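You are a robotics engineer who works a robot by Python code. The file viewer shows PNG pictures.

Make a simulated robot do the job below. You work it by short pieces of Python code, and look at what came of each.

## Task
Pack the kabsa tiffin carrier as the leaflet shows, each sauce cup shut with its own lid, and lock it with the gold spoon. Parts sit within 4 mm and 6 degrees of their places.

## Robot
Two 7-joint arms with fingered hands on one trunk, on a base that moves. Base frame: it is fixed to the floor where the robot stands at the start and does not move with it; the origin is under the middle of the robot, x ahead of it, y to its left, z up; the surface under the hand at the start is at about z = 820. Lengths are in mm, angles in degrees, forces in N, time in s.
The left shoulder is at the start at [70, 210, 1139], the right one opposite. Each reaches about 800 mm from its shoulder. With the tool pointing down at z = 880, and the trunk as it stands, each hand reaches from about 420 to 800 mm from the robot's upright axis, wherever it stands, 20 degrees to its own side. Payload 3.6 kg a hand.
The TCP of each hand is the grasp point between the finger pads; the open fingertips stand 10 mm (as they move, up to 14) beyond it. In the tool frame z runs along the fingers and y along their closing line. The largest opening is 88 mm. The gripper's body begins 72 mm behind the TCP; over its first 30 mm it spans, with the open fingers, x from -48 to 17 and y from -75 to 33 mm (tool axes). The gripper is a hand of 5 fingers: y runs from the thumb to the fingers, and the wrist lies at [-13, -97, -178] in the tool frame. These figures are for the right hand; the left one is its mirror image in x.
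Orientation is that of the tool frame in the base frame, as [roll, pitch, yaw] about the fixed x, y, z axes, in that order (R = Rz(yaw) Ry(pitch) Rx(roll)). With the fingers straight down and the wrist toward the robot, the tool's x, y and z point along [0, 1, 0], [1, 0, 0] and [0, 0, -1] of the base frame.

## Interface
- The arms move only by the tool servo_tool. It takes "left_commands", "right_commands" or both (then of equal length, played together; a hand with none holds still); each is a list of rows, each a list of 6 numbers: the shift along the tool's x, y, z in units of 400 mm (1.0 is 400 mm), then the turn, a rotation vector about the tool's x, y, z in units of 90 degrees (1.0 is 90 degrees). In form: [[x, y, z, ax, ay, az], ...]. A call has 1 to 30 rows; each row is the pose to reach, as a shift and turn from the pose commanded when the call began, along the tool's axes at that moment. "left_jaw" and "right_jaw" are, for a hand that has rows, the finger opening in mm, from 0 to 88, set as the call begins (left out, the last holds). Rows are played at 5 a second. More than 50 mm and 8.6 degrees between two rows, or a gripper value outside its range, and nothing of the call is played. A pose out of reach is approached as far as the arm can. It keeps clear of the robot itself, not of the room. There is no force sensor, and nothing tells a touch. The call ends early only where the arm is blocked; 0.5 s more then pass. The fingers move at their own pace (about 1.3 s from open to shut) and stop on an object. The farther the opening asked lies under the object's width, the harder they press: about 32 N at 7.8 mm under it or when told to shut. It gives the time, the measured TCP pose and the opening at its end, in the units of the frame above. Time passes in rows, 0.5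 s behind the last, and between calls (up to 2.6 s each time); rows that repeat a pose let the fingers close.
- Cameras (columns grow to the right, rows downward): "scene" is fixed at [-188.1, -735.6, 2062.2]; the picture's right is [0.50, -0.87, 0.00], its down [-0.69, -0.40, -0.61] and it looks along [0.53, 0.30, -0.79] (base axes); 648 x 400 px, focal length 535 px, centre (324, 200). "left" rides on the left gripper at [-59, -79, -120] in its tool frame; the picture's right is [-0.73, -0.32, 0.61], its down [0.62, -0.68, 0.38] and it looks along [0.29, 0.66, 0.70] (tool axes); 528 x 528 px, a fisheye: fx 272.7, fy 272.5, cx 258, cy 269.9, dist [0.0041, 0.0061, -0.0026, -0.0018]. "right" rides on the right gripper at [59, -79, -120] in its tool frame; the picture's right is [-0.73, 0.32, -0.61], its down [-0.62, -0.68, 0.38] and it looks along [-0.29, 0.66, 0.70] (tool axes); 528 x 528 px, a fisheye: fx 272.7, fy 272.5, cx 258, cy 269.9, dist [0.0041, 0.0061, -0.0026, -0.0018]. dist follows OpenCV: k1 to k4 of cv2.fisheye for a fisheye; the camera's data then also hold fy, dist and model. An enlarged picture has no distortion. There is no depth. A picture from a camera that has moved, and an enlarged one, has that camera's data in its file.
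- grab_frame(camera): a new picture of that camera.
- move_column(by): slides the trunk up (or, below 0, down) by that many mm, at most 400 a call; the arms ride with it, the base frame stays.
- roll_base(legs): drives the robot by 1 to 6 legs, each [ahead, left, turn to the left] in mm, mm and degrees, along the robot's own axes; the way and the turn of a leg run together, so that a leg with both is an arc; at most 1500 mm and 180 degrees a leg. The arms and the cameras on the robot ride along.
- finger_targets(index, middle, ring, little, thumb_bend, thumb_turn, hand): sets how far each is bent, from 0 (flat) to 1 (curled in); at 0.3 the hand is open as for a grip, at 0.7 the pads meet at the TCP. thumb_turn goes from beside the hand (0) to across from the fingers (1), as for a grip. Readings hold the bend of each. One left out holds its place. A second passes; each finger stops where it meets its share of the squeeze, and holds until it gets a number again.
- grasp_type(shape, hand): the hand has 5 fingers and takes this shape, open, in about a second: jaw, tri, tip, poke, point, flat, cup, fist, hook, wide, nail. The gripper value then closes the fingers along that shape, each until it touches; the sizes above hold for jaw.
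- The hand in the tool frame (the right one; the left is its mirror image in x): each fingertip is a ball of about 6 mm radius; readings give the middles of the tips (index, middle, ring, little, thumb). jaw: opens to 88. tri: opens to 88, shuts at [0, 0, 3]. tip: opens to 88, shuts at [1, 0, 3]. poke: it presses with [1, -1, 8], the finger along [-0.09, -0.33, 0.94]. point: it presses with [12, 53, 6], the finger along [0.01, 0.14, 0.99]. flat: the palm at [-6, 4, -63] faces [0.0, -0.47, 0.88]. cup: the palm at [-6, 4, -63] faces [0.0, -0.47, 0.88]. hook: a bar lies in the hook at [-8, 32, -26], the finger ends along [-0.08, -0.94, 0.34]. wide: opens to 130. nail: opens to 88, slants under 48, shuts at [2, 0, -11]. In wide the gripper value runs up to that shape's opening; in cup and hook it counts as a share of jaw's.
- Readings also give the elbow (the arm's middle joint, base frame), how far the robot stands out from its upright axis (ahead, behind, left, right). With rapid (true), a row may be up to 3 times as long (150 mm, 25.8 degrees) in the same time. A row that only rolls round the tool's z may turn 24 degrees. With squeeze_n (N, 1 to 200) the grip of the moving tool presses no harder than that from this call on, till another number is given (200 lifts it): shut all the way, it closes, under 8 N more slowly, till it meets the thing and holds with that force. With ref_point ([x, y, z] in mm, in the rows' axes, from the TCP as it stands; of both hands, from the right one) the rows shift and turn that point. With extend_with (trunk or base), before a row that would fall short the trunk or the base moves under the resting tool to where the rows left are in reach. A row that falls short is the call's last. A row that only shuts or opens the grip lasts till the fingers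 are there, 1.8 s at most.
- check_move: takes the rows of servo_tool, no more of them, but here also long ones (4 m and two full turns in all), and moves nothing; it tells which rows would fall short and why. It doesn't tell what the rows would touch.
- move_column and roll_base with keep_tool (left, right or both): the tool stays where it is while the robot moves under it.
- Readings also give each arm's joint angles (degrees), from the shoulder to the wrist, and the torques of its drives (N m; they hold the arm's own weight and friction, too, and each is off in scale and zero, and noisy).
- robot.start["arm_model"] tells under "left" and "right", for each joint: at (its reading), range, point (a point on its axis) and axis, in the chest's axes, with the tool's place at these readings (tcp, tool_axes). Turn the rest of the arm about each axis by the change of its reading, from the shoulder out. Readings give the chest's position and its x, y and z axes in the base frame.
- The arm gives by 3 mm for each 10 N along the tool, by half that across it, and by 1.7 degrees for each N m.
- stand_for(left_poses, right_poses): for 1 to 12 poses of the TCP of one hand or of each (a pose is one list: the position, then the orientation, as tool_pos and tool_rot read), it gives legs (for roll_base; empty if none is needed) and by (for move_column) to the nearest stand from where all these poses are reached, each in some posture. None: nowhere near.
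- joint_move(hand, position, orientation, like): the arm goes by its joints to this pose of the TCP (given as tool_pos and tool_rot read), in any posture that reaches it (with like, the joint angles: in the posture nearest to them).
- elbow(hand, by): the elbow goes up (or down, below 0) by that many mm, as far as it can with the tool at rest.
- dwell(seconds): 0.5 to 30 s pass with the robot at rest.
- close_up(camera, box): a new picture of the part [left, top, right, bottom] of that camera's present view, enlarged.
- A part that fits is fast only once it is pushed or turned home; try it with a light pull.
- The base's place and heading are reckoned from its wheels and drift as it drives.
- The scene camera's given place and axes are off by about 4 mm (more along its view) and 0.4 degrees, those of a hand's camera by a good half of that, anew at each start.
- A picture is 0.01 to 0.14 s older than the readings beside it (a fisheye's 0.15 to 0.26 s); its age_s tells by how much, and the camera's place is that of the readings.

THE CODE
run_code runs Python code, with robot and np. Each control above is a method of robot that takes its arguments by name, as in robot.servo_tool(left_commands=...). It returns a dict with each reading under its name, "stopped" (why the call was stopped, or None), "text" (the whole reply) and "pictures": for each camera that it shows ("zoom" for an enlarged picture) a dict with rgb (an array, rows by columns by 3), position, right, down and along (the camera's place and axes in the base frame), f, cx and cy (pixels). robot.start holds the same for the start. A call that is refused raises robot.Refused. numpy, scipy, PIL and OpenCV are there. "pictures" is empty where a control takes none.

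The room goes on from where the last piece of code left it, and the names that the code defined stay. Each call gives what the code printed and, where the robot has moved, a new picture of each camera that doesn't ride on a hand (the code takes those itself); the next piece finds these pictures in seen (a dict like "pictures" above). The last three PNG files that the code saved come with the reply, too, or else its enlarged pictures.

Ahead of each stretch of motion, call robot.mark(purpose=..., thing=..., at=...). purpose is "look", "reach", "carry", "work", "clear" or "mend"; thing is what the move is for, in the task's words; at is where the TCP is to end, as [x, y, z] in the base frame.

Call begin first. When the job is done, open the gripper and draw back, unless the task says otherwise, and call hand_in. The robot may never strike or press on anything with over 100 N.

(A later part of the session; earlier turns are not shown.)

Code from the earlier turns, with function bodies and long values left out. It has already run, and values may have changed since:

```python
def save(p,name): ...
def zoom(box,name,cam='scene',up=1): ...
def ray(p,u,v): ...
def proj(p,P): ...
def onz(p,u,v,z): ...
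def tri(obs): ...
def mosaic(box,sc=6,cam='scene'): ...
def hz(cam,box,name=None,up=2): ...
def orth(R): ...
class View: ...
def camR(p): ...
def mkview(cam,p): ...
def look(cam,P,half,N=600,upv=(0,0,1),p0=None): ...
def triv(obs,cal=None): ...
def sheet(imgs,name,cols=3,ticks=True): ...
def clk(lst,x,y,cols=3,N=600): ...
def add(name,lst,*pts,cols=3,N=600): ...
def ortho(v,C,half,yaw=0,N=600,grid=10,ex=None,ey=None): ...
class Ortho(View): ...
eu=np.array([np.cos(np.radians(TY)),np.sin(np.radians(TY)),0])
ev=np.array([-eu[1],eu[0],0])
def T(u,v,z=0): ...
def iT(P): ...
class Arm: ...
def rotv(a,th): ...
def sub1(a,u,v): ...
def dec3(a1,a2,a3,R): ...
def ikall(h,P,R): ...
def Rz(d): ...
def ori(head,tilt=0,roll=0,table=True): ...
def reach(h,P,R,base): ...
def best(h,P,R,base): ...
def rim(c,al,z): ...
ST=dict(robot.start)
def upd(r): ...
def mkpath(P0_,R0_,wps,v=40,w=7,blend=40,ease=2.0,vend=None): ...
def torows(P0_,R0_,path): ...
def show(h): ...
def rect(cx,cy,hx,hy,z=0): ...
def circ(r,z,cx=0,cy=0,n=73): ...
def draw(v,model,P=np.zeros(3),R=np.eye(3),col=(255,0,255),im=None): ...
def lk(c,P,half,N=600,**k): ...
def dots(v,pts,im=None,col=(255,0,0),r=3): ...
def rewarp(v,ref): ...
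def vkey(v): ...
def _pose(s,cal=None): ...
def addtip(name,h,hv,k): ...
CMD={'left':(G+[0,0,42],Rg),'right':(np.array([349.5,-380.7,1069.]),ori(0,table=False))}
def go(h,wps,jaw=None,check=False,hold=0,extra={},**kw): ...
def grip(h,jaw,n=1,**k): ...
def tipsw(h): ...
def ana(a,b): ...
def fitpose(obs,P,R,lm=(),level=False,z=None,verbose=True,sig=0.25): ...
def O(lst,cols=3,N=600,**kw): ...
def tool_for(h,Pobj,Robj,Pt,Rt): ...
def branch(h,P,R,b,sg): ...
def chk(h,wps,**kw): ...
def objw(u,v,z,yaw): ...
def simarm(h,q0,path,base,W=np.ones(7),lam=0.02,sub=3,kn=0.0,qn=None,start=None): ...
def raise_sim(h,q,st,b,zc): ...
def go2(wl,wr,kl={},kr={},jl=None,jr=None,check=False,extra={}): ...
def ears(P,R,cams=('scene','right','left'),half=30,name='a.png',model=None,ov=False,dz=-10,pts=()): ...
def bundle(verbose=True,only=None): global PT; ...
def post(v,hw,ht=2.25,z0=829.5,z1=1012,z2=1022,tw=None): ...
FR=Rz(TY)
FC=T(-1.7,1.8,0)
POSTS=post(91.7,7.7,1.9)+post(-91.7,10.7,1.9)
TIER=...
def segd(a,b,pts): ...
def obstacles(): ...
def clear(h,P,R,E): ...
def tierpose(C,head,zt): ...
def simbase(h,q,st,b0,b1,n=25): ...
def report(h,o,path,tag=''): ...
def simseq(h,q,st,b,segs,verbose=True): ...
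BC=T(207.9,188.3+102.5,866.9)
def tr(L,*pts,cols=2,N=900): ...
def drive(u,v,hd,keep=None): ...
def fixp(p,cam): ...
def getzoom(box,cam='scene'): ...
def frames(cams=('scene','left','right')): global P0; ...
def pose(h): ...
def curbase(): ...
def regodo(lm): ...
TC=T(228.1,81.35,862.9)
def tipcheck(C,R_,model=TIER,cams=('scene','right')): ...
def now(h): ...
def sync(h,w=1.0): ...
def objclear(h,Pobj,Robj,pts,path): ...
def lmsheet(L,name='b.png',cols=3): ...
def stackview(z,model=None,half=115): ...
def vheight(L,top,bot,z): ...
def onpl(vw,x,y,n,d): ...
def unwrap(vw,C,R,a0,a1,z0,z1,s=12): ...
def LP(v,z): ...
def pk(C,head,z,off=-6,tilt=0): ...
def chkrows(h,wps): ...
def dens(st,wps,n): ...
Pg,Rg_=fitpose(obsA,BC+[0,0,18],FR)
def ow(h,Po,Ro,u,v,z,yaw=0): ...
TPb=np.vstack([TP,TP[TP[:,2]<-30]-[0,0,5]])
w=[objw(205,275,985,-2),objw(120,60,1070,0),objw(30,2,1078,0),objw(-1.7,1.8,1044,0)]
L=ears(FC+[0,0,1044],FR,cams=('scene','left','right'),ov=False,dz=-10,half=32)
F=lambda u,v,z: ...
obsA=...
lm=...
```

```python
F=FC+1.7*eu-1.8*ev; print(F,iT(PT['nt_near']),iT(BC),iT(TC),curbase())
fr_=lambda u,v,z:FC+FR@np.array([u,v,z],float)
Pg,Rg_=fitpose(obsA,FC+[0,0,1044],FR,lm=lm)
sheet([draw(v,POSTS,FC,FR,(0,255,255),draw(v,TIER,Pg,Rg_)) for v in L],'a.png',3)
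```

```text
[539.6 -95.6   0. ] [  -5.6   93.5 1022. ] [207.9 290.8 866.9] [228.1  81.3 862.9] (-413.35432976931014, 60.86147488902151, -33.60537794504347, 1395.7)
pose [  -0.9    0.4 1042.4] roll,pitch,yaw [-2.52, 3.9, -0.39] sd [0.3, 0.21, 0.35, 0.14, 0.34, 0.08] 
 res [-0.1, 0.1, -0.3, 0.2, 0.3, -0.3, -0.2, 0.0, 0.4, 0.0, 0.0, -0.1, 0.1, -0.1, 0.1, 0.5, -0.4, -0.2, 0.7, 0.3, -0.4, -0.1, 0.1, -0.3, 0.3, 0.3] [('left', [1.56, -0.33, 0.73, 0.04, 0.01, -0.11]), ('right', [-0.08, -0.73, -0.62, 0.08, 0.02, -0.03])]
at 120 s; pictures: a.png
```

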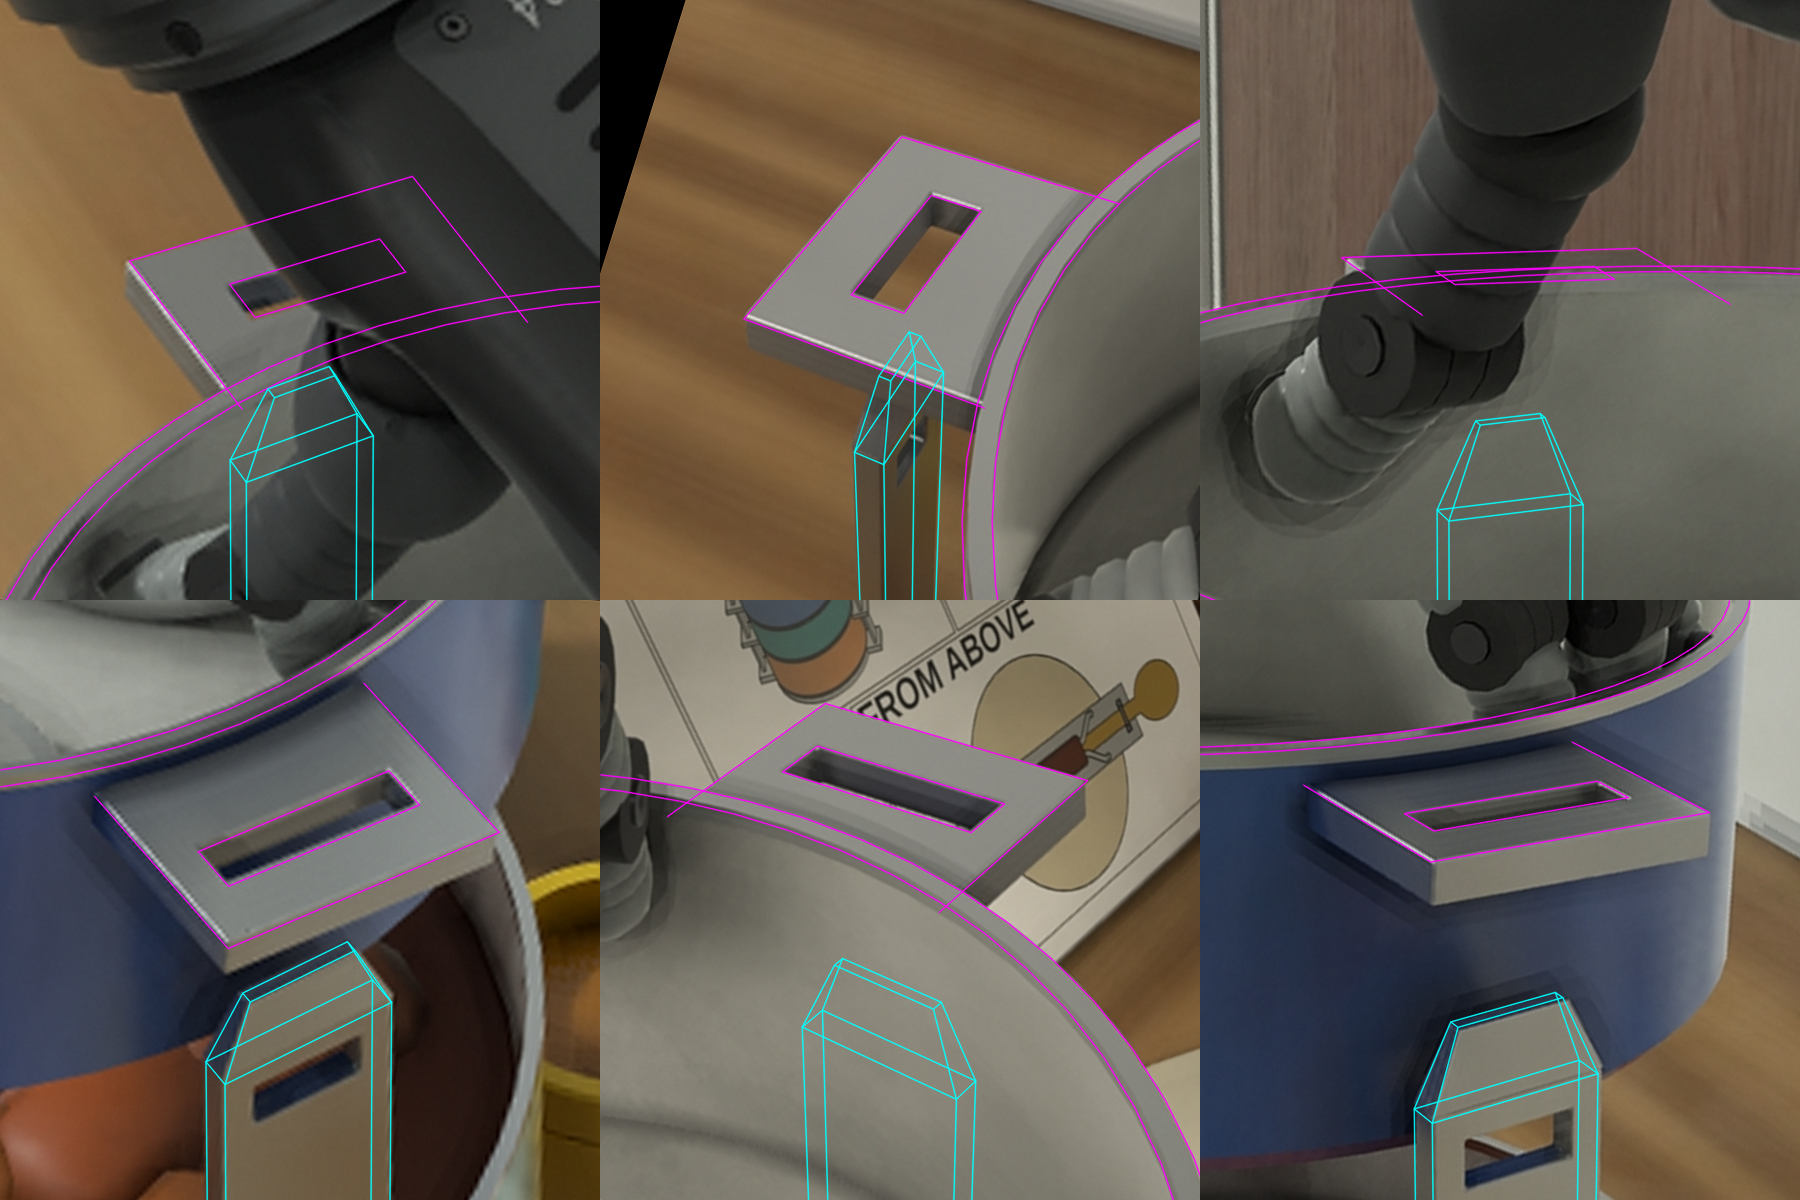

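```python
robot.mark(purpose='carry',thing='blue tier',at=objw(-1.7,1.8,972,0)[0].tolist())
r=go('left',[objw(-1.7,1.8,1031,0)],v=4,w=1.5,ease=1,hold=1)
print(ST['left_fingertips'])
frames(); now('left')
L=ears(FC+[0,0,1031],FR,cams=('scene','left','right'),ov=False,dz=-5,half=28)
```

```text
left T [ -12.1   -1.6 1015.2] rot [179.5, -1.9, 11.3] gap 127.7 q [19.4, 62.0, -59.3, 132.4, 17.7, -56.5, 46.4] t 122.1 stopped None
  meas-cmd [ 1.  -2.8 -0.7] [0.13, -0.09, 0.01]
[[-5.6, 69.7, -13.0], [9.2, 70.8, -12.3], [23.0, 70.7, -14.4], [39.4, 65.7, -33.1], [9.5, -63.9, -9.2]]
now [ -12.7   -1.4 1015.7] now-cmd [ 0.5 -2.7 -0.2] [0.04, -0.04, 0.04]
at 122 s; pictures: scene, a.png
```

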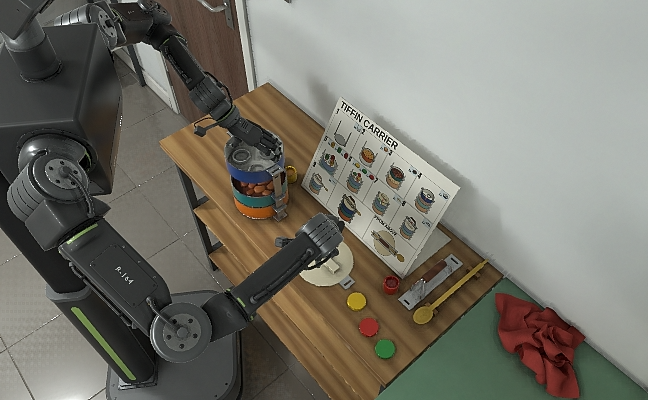

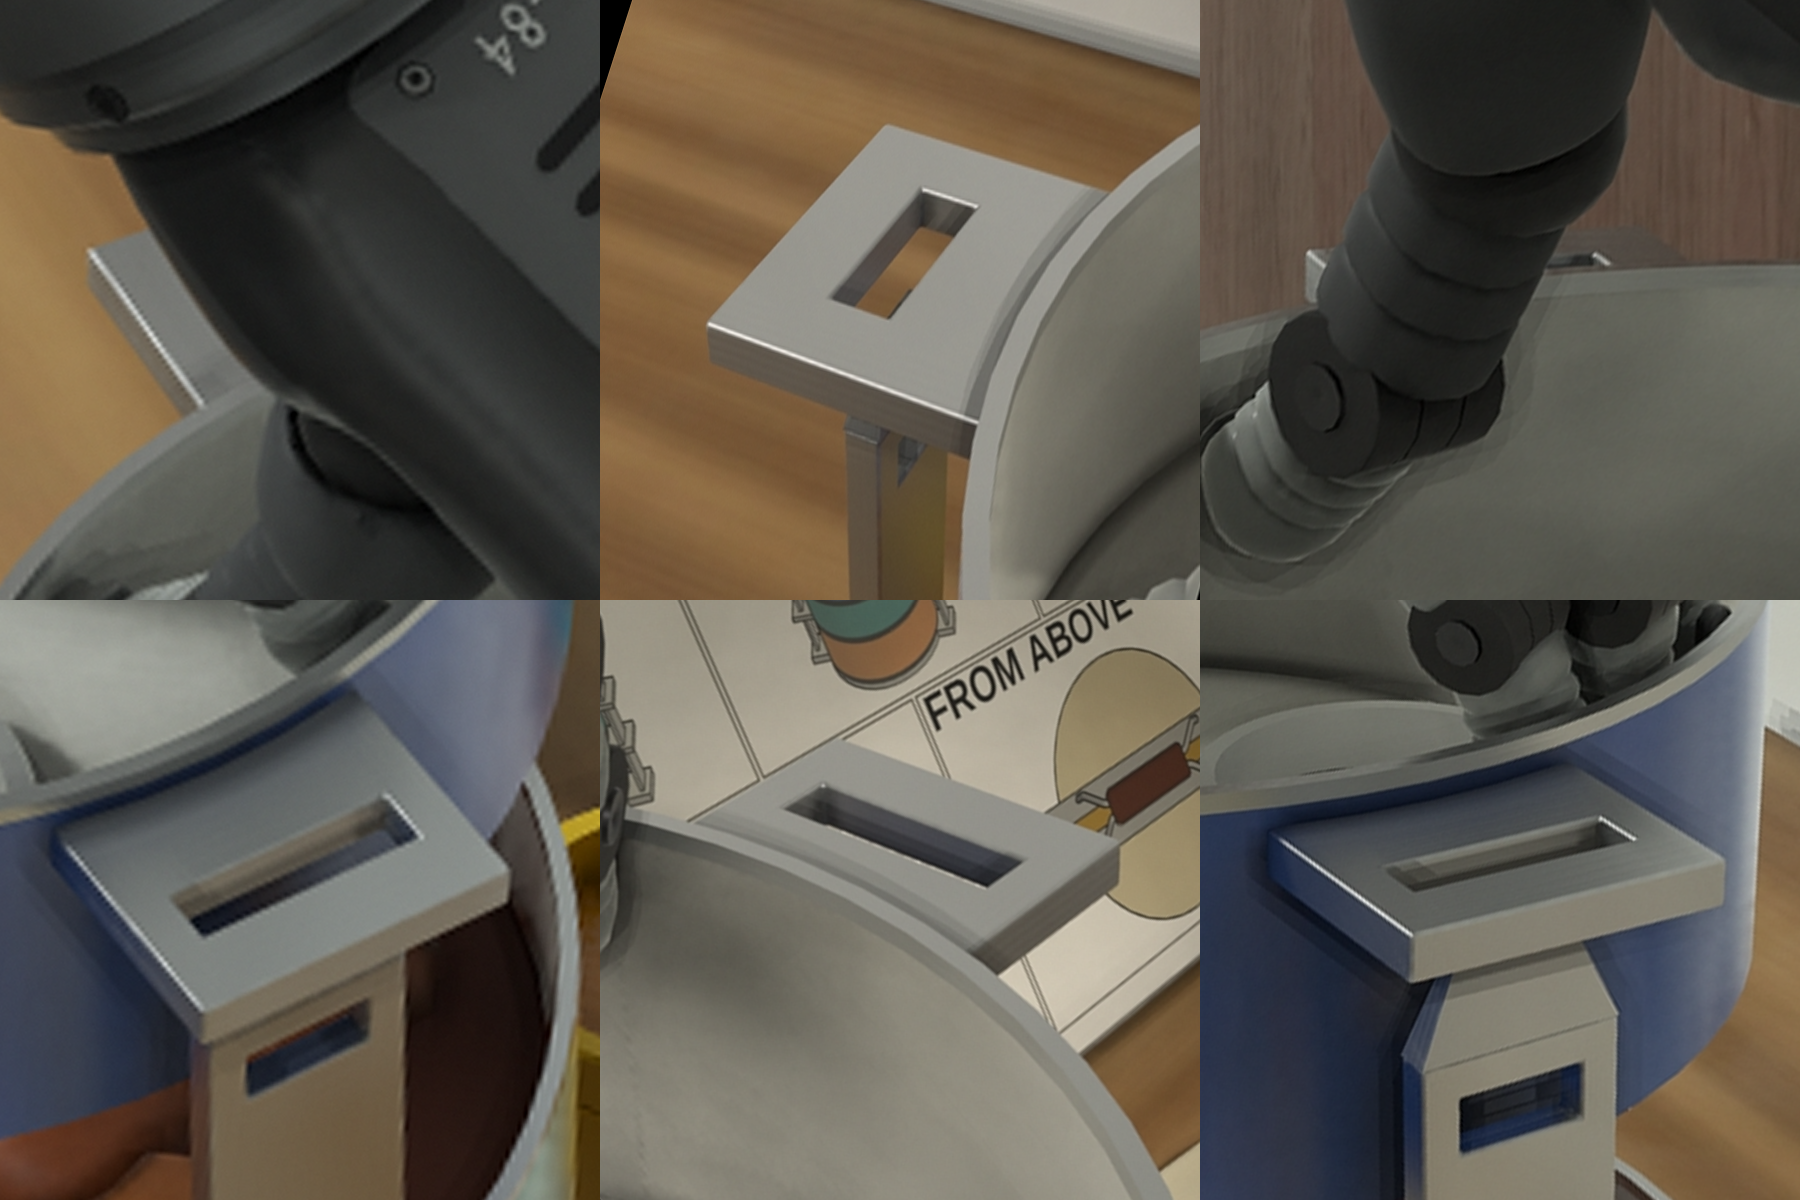

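```python
obsA=O(L,nf=[(888,125)],nn=[(708,322),(89,250),(1307,252)],wf=[(835,738),(509,871),(1724,861)],wn=[(1119,842),(201,1012),(1414,936)])
lm=[(fr_(-10.7,-93.6,1013.2),clk(L,1424,1071)),(fr_(10.7,-93.6,1013.2),clk(L,1617,1015)),(fr_(-7.7,93.6,1013.2),clk(L,845,430)),(fr_(-7.7,89.8,1013.2),clk(L,877,441))]
Pg,Rg_=fitpose(obsA,FC+[0,0,1031],FR,lm=lm)
print(iT(Pg+Rg_@[0,91.7,-4.5]),iT(Pg+Rg_@[0,-91.7,-4.5]))
sheet([draw(v,POSTS,FC,FR,(0,255,255),draw(v,TIER,Pg,Rg_)) for v in L],'a.png',3)
```

```text
pose [  -2.5    0.6 1032. ] roll,pitch,yaw [-0.38, 2.07, -0.25] sd [0.27, 0.2, 0.31, 0.13, 0.35, 0.07] 
 res [0.1, -0.1, -0.0, 0.1, 0.0, 0.2, -0.0, -0.1, 0.1, 0.1, 0.1, -0.2, 0.1, 0.1, 0.1, -0.0, 0.2, -0.2, -0.4, 0.1, 0.2, -0.0, 0.0, -0.1, -0.1, -0.1, 0.2, 0.1] [('left', [1.03, -0.79, 0.16, 0.04, 0.07, 0.05]), ('right', [-0.28, -0.52, -0.88, 0.13, -0.03, 0.07])]
[  -2.3   92.3 1026.9] [  -3.   -91.1 1028.1]
at 122 s; pictures: a.png
```

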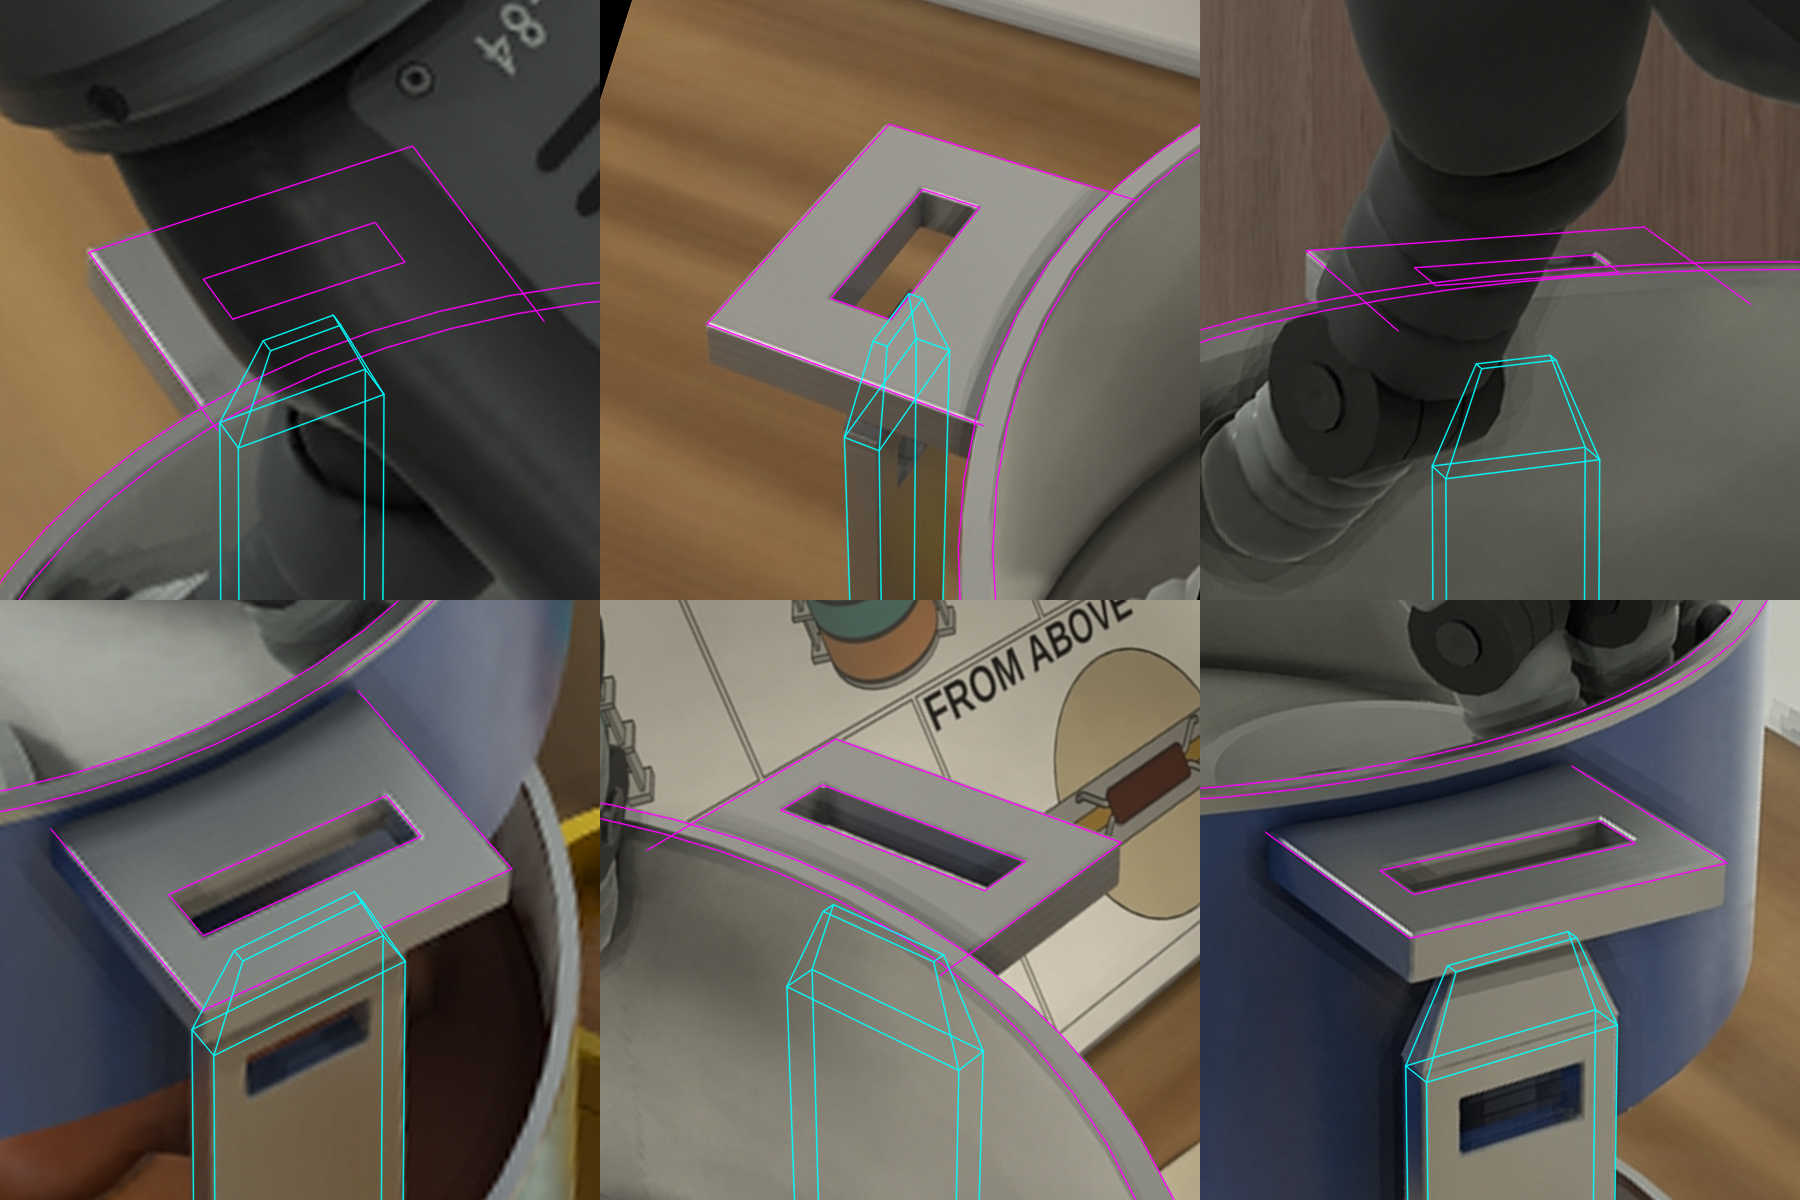

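```python
r=go('left',[objw(-1.7,1.8,1029,0),objw(-1.7,1.8,1004,0)],v=4,w=1.2,ease=1,blend=1)
print(ST['left_fingertips'])
frames(); now('left')
L=ears(FC+[0,0,1004],FR,cams=('scene','left','right'),ov=False,dz=0,half=28)
```

```text
left T [-11.5   0.1 985.4] rot [178.5, -3.6, 11.9] gap 127.4 q [16.0, 59.6, -60.4, 128.3, 10.5, -54.3, 47.7] t 124.9 stopped None
  meas-cmd [ 0.3 -2.4 -2.1] [-0.26, 0.01, 0.31]
[[-4.9, 70.2, -11.6], [8.4, 71.4, -11.0], [22.1, 71.1, -14.1], [39.4, 65.7, -33.1], [9.5, -63.9, -9.2]]
now [-12.5   0.4 986.4] now-cmd [-0.7 -2.1 -1.1] [-0.12, 0.07, 0.33]
at 125 s; pictures: scene, a.png
```

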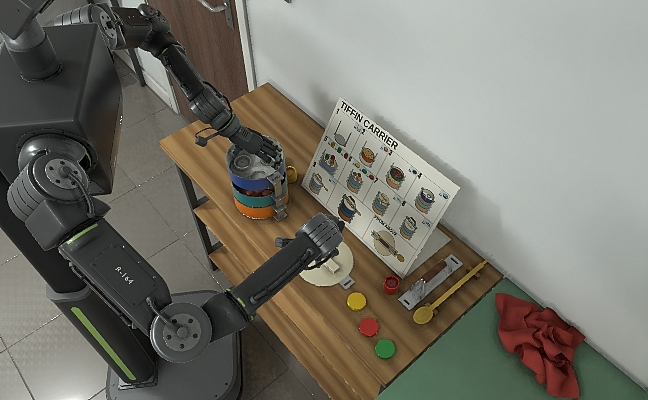

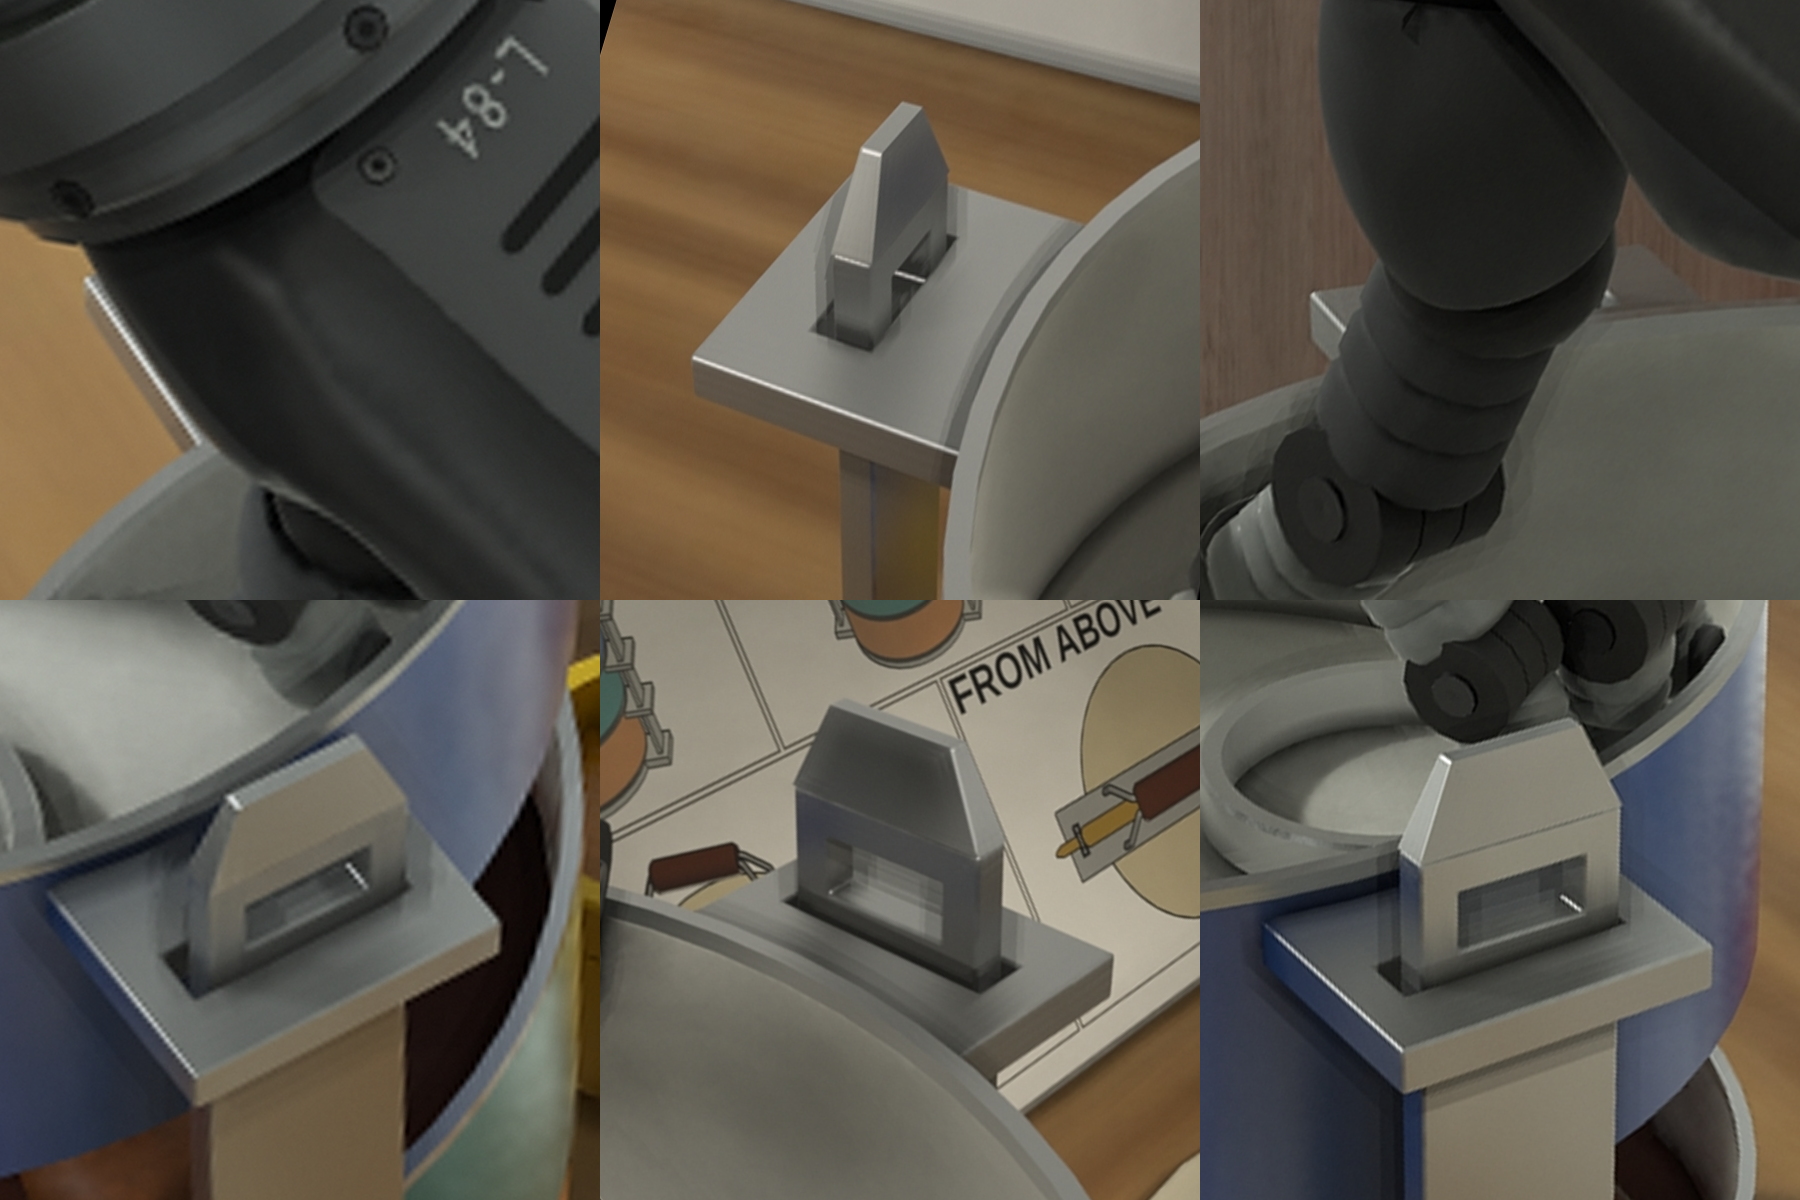

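```python
r=go('left',[objw(-1.3,1.0,998,0),objw(-1.3,1.0,973.5,0)],v=6,w=1.2,ease=1.5,blend=2)
print(ST['left_fingertips'])
frames(); now('left')
L=ears(FC+[0,0,973],FR,cams=('scene','left','right'),ov=False,dz=0,half=28)
vs=[lk('scene',FC+[0,0,930],120,900),lk('right',FC+[0,0,930],120,900)]
sheet(vs,'b.png',2)
```

```text
!! [-1.2 -1.1  9.9] time: 128.0
left_tool_pos: [531.7, -90.1, 938.6]
left_tool_rot: [175.7, -6.3, 13.1]
left_finger_gap: 125.9
left_shape: wide
left_bend: [0.11, 0.14, 0.11, 0.0, 0.16, 1.0]
left_fingertips: [[-4.0, 71.8, -11.8], [8.8, 72.2, -12.3], [22.7, 72.5, -15.1], [39.4, 65.7, -33.1], [10.8, -63.0, -9.0]]
left_joint angles: [10.3, 54.6, -60.3, 119.5, -1.8, -48.5, 50.8]
left_joint torques: [-0.8, 8.6, -1.69, -2.16, 0.98, -1.03, -0.5]
left_elbow: [590.5, 275.5, 1206.2]
right_tool_pos: [359.5, -405.9, 1061.4]
right_tool_rot: [179.9, 0.2, 111.7]
right_finger_gap: 87.8
right_shape: jaw
right_bend: [0.3, 0.3, 0.3, 0.3, 0.3, 0.97]
right_fingertips: [[4.8, 49.7, 2.1], [-9.2, 50.1, 2.6], [-23.5, 50.8, 0.5], [-35.2,
left T [ -9.8   1.7 938.6] rot [175.7, -6.3, 13.1] gap 125.9 q [10.3, 54.6, -60.3, 119.5, -1.8, -48.5, 50.8] t 128.0 stopped None
  meas-cmd [-0.7 -1.4  9.9] [-1.67, -1.68, 0.98]
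[[-4.0, 71.8, -11.8], [8.8, 72.2, -12.3], [22.7, 72.5, -15.1], [39.4, 65.7, -33.1], [10.8, -63.0, -9.0]]
now [-11.3   0.4 937.3] now-cmd [-2.3 -2.8  8.6] [-1.72, -1.73, 0.98]
at 128 s; pictures: scene, a.png, b.png
```

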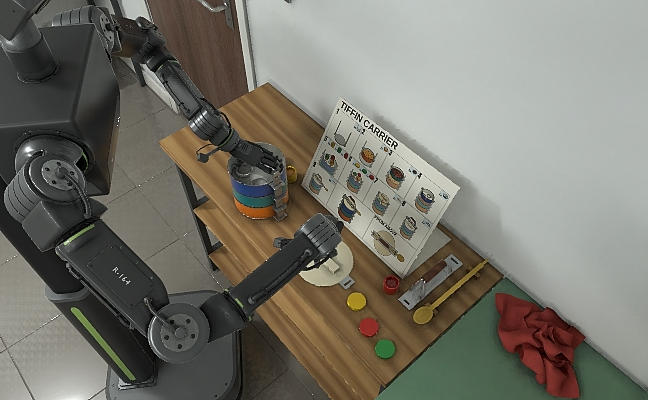

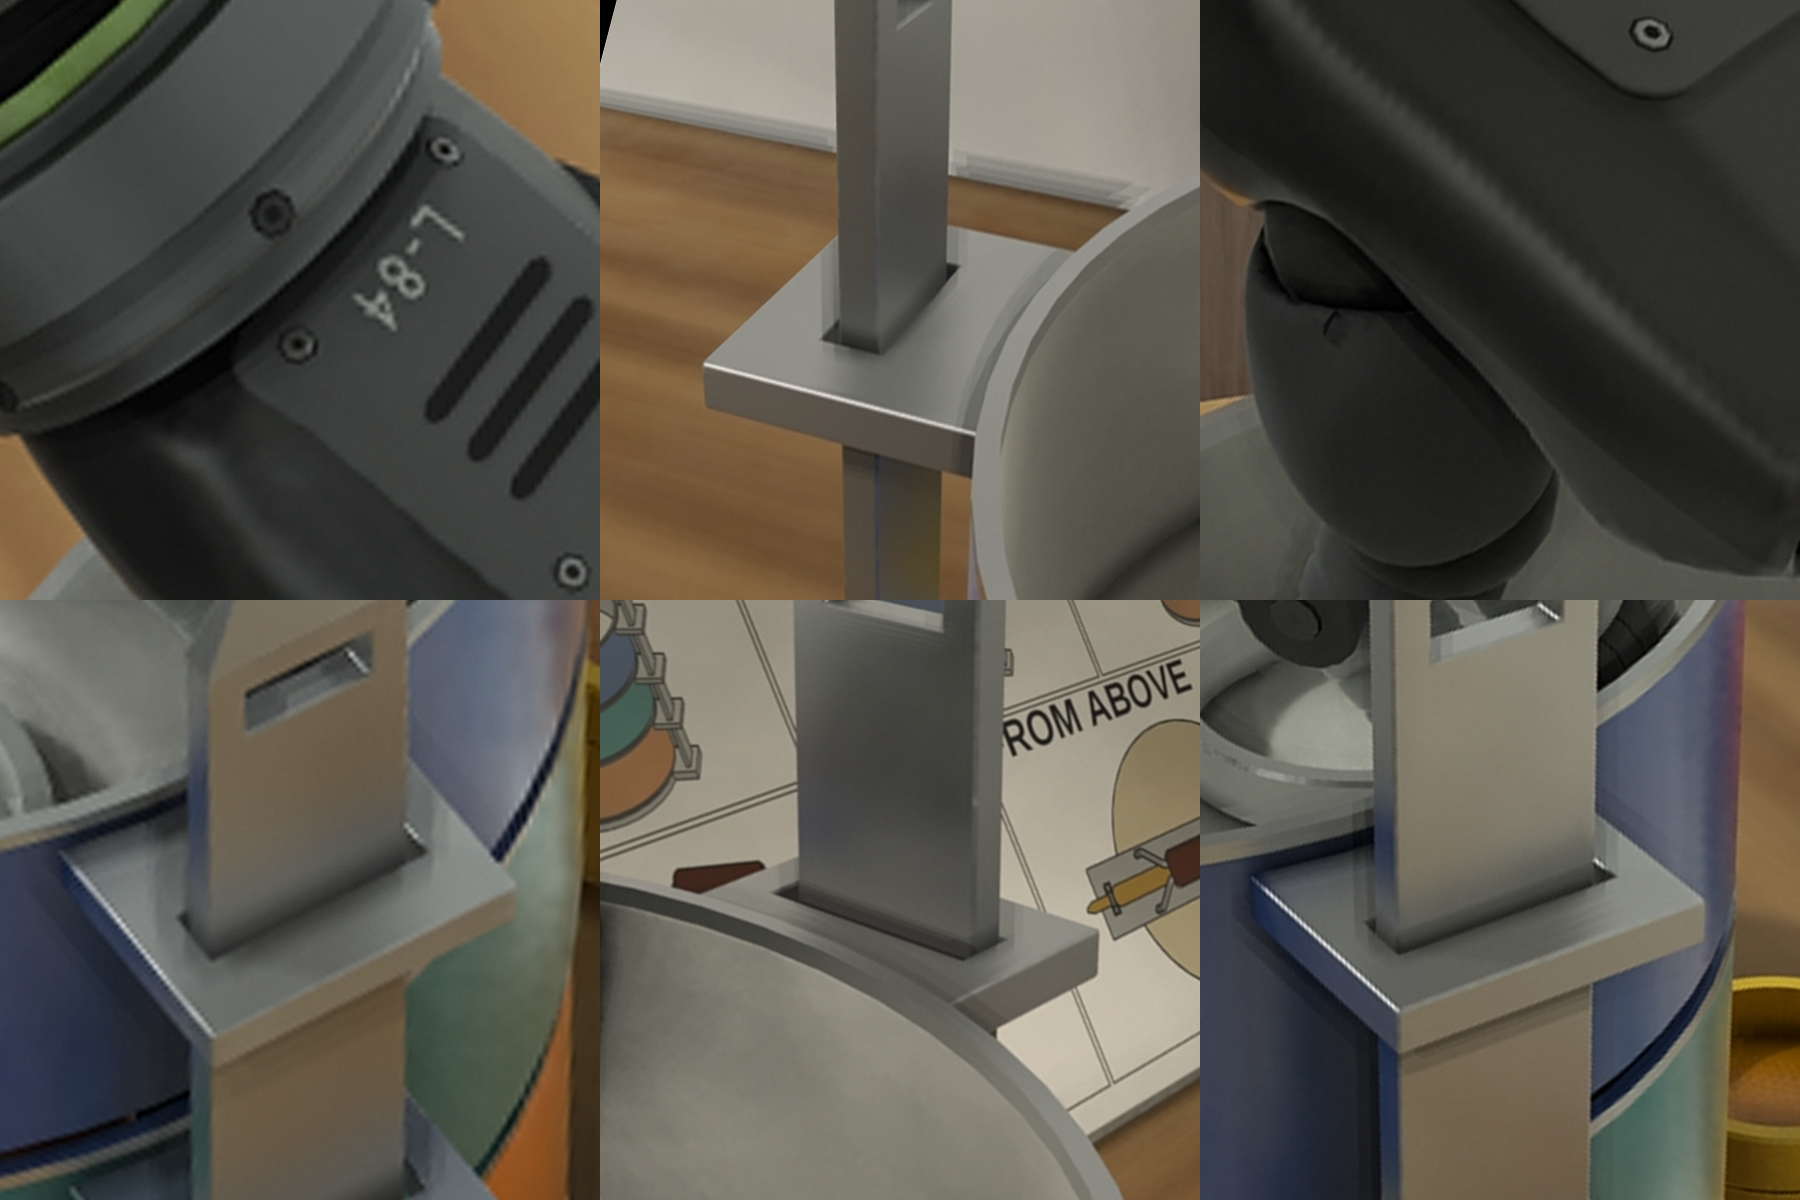

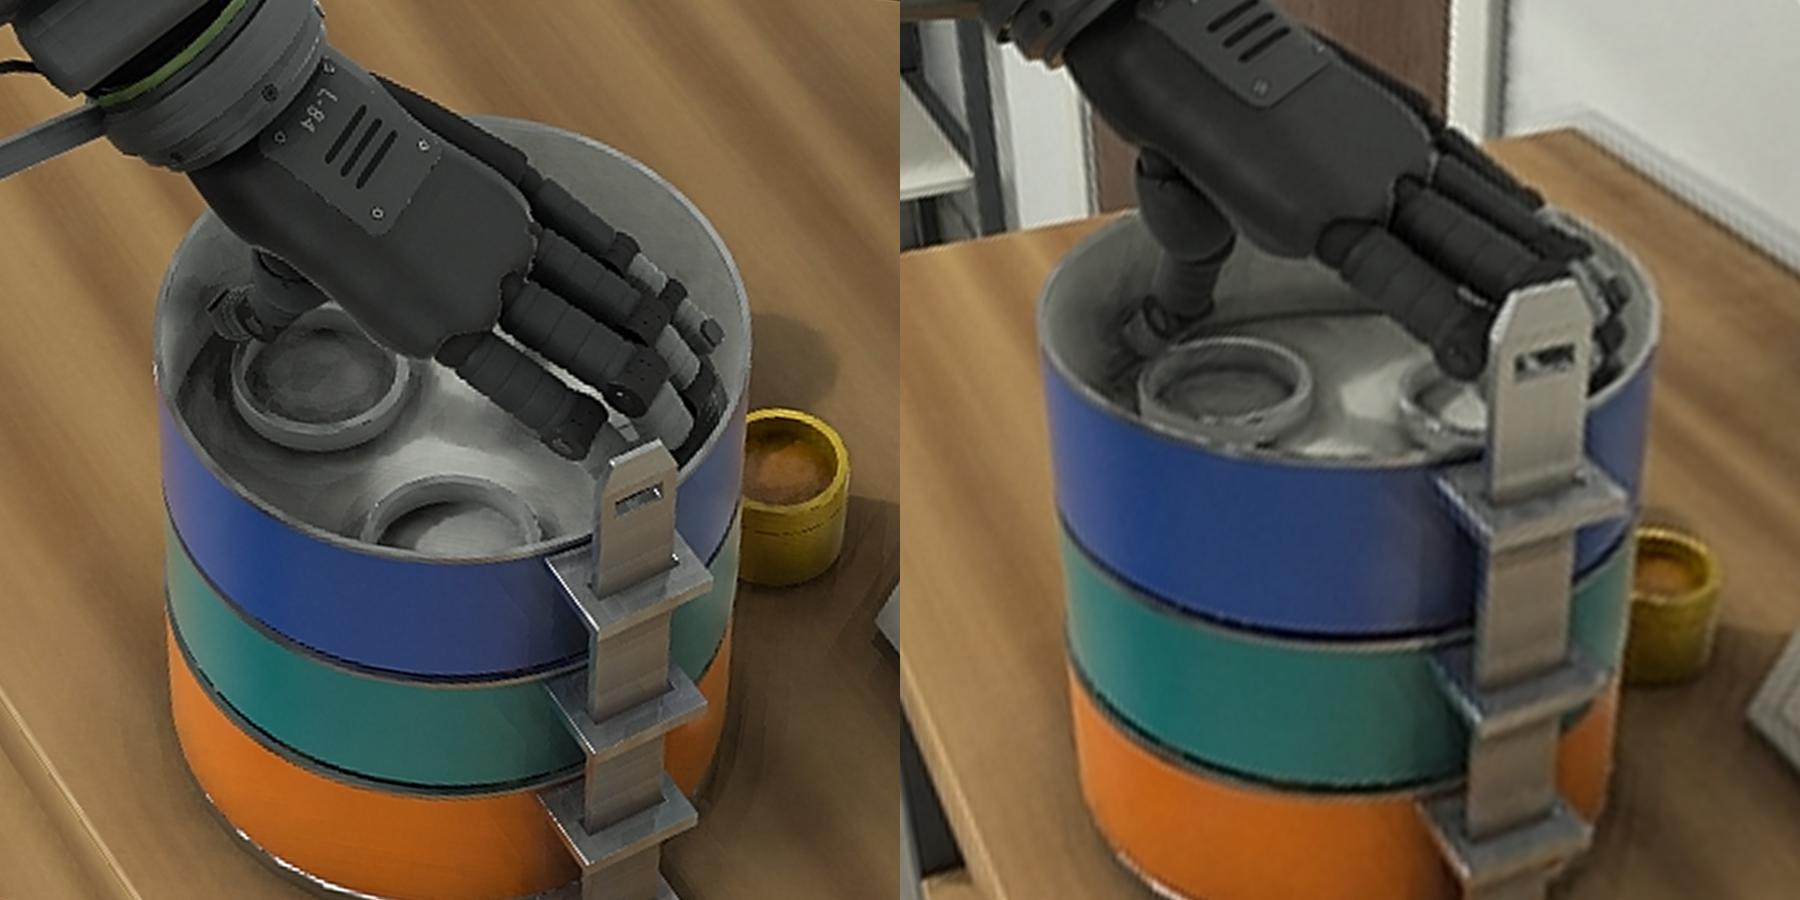

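```python
P,R=CMD['left']
robot.mark(purpose='clear',thing='blue tier',at=(P+[0,0,30]).tolist())
r=go('left',[(P+[0,0,14],R)],jaw=108,v=5,ease=1,hold=0)
print(ST['left_fingertips'])
frames(); now('left')
L=[lk(c,fr_(-5,-97,z),28,600) for c in ('scene','right') for z in (876,923,973)]
sheet(L,'a.png',3)
vs=[lk('scene',FC+[0,0,930],120,900),lk('right',FC+[0,0,930],120,900)]
sheet([draw(v,POSTS,FC,FR,(0,255,255)) for v in vs],'b.png',2)
```

```text
left T [-10.2   4.3 941.8] rot [178.0, -5.9, 12.1] gap 107.4 q [11.8, 55.6, -60.9, 120.9, 2.2, -50.0, 48.6] t 129.4 stopped None
  meas-cmd [-1.2  1.2 -0.9] [0.09, -0.16, 0.22]
[[-5.5, 55.7, -2.3], [9.2, 57.1, -2.2], [23.1, 60.1, -6.1], [36.9, 57.2, -23.7], [-0.2, -59.4, -3.7]]
now [-10.7   4.  942.4] now-cmd [-1.7  0.9 -0.3] [0.03, -0.28, 0.16]
at 129 s; pictures: scene, a.png, b.png
```

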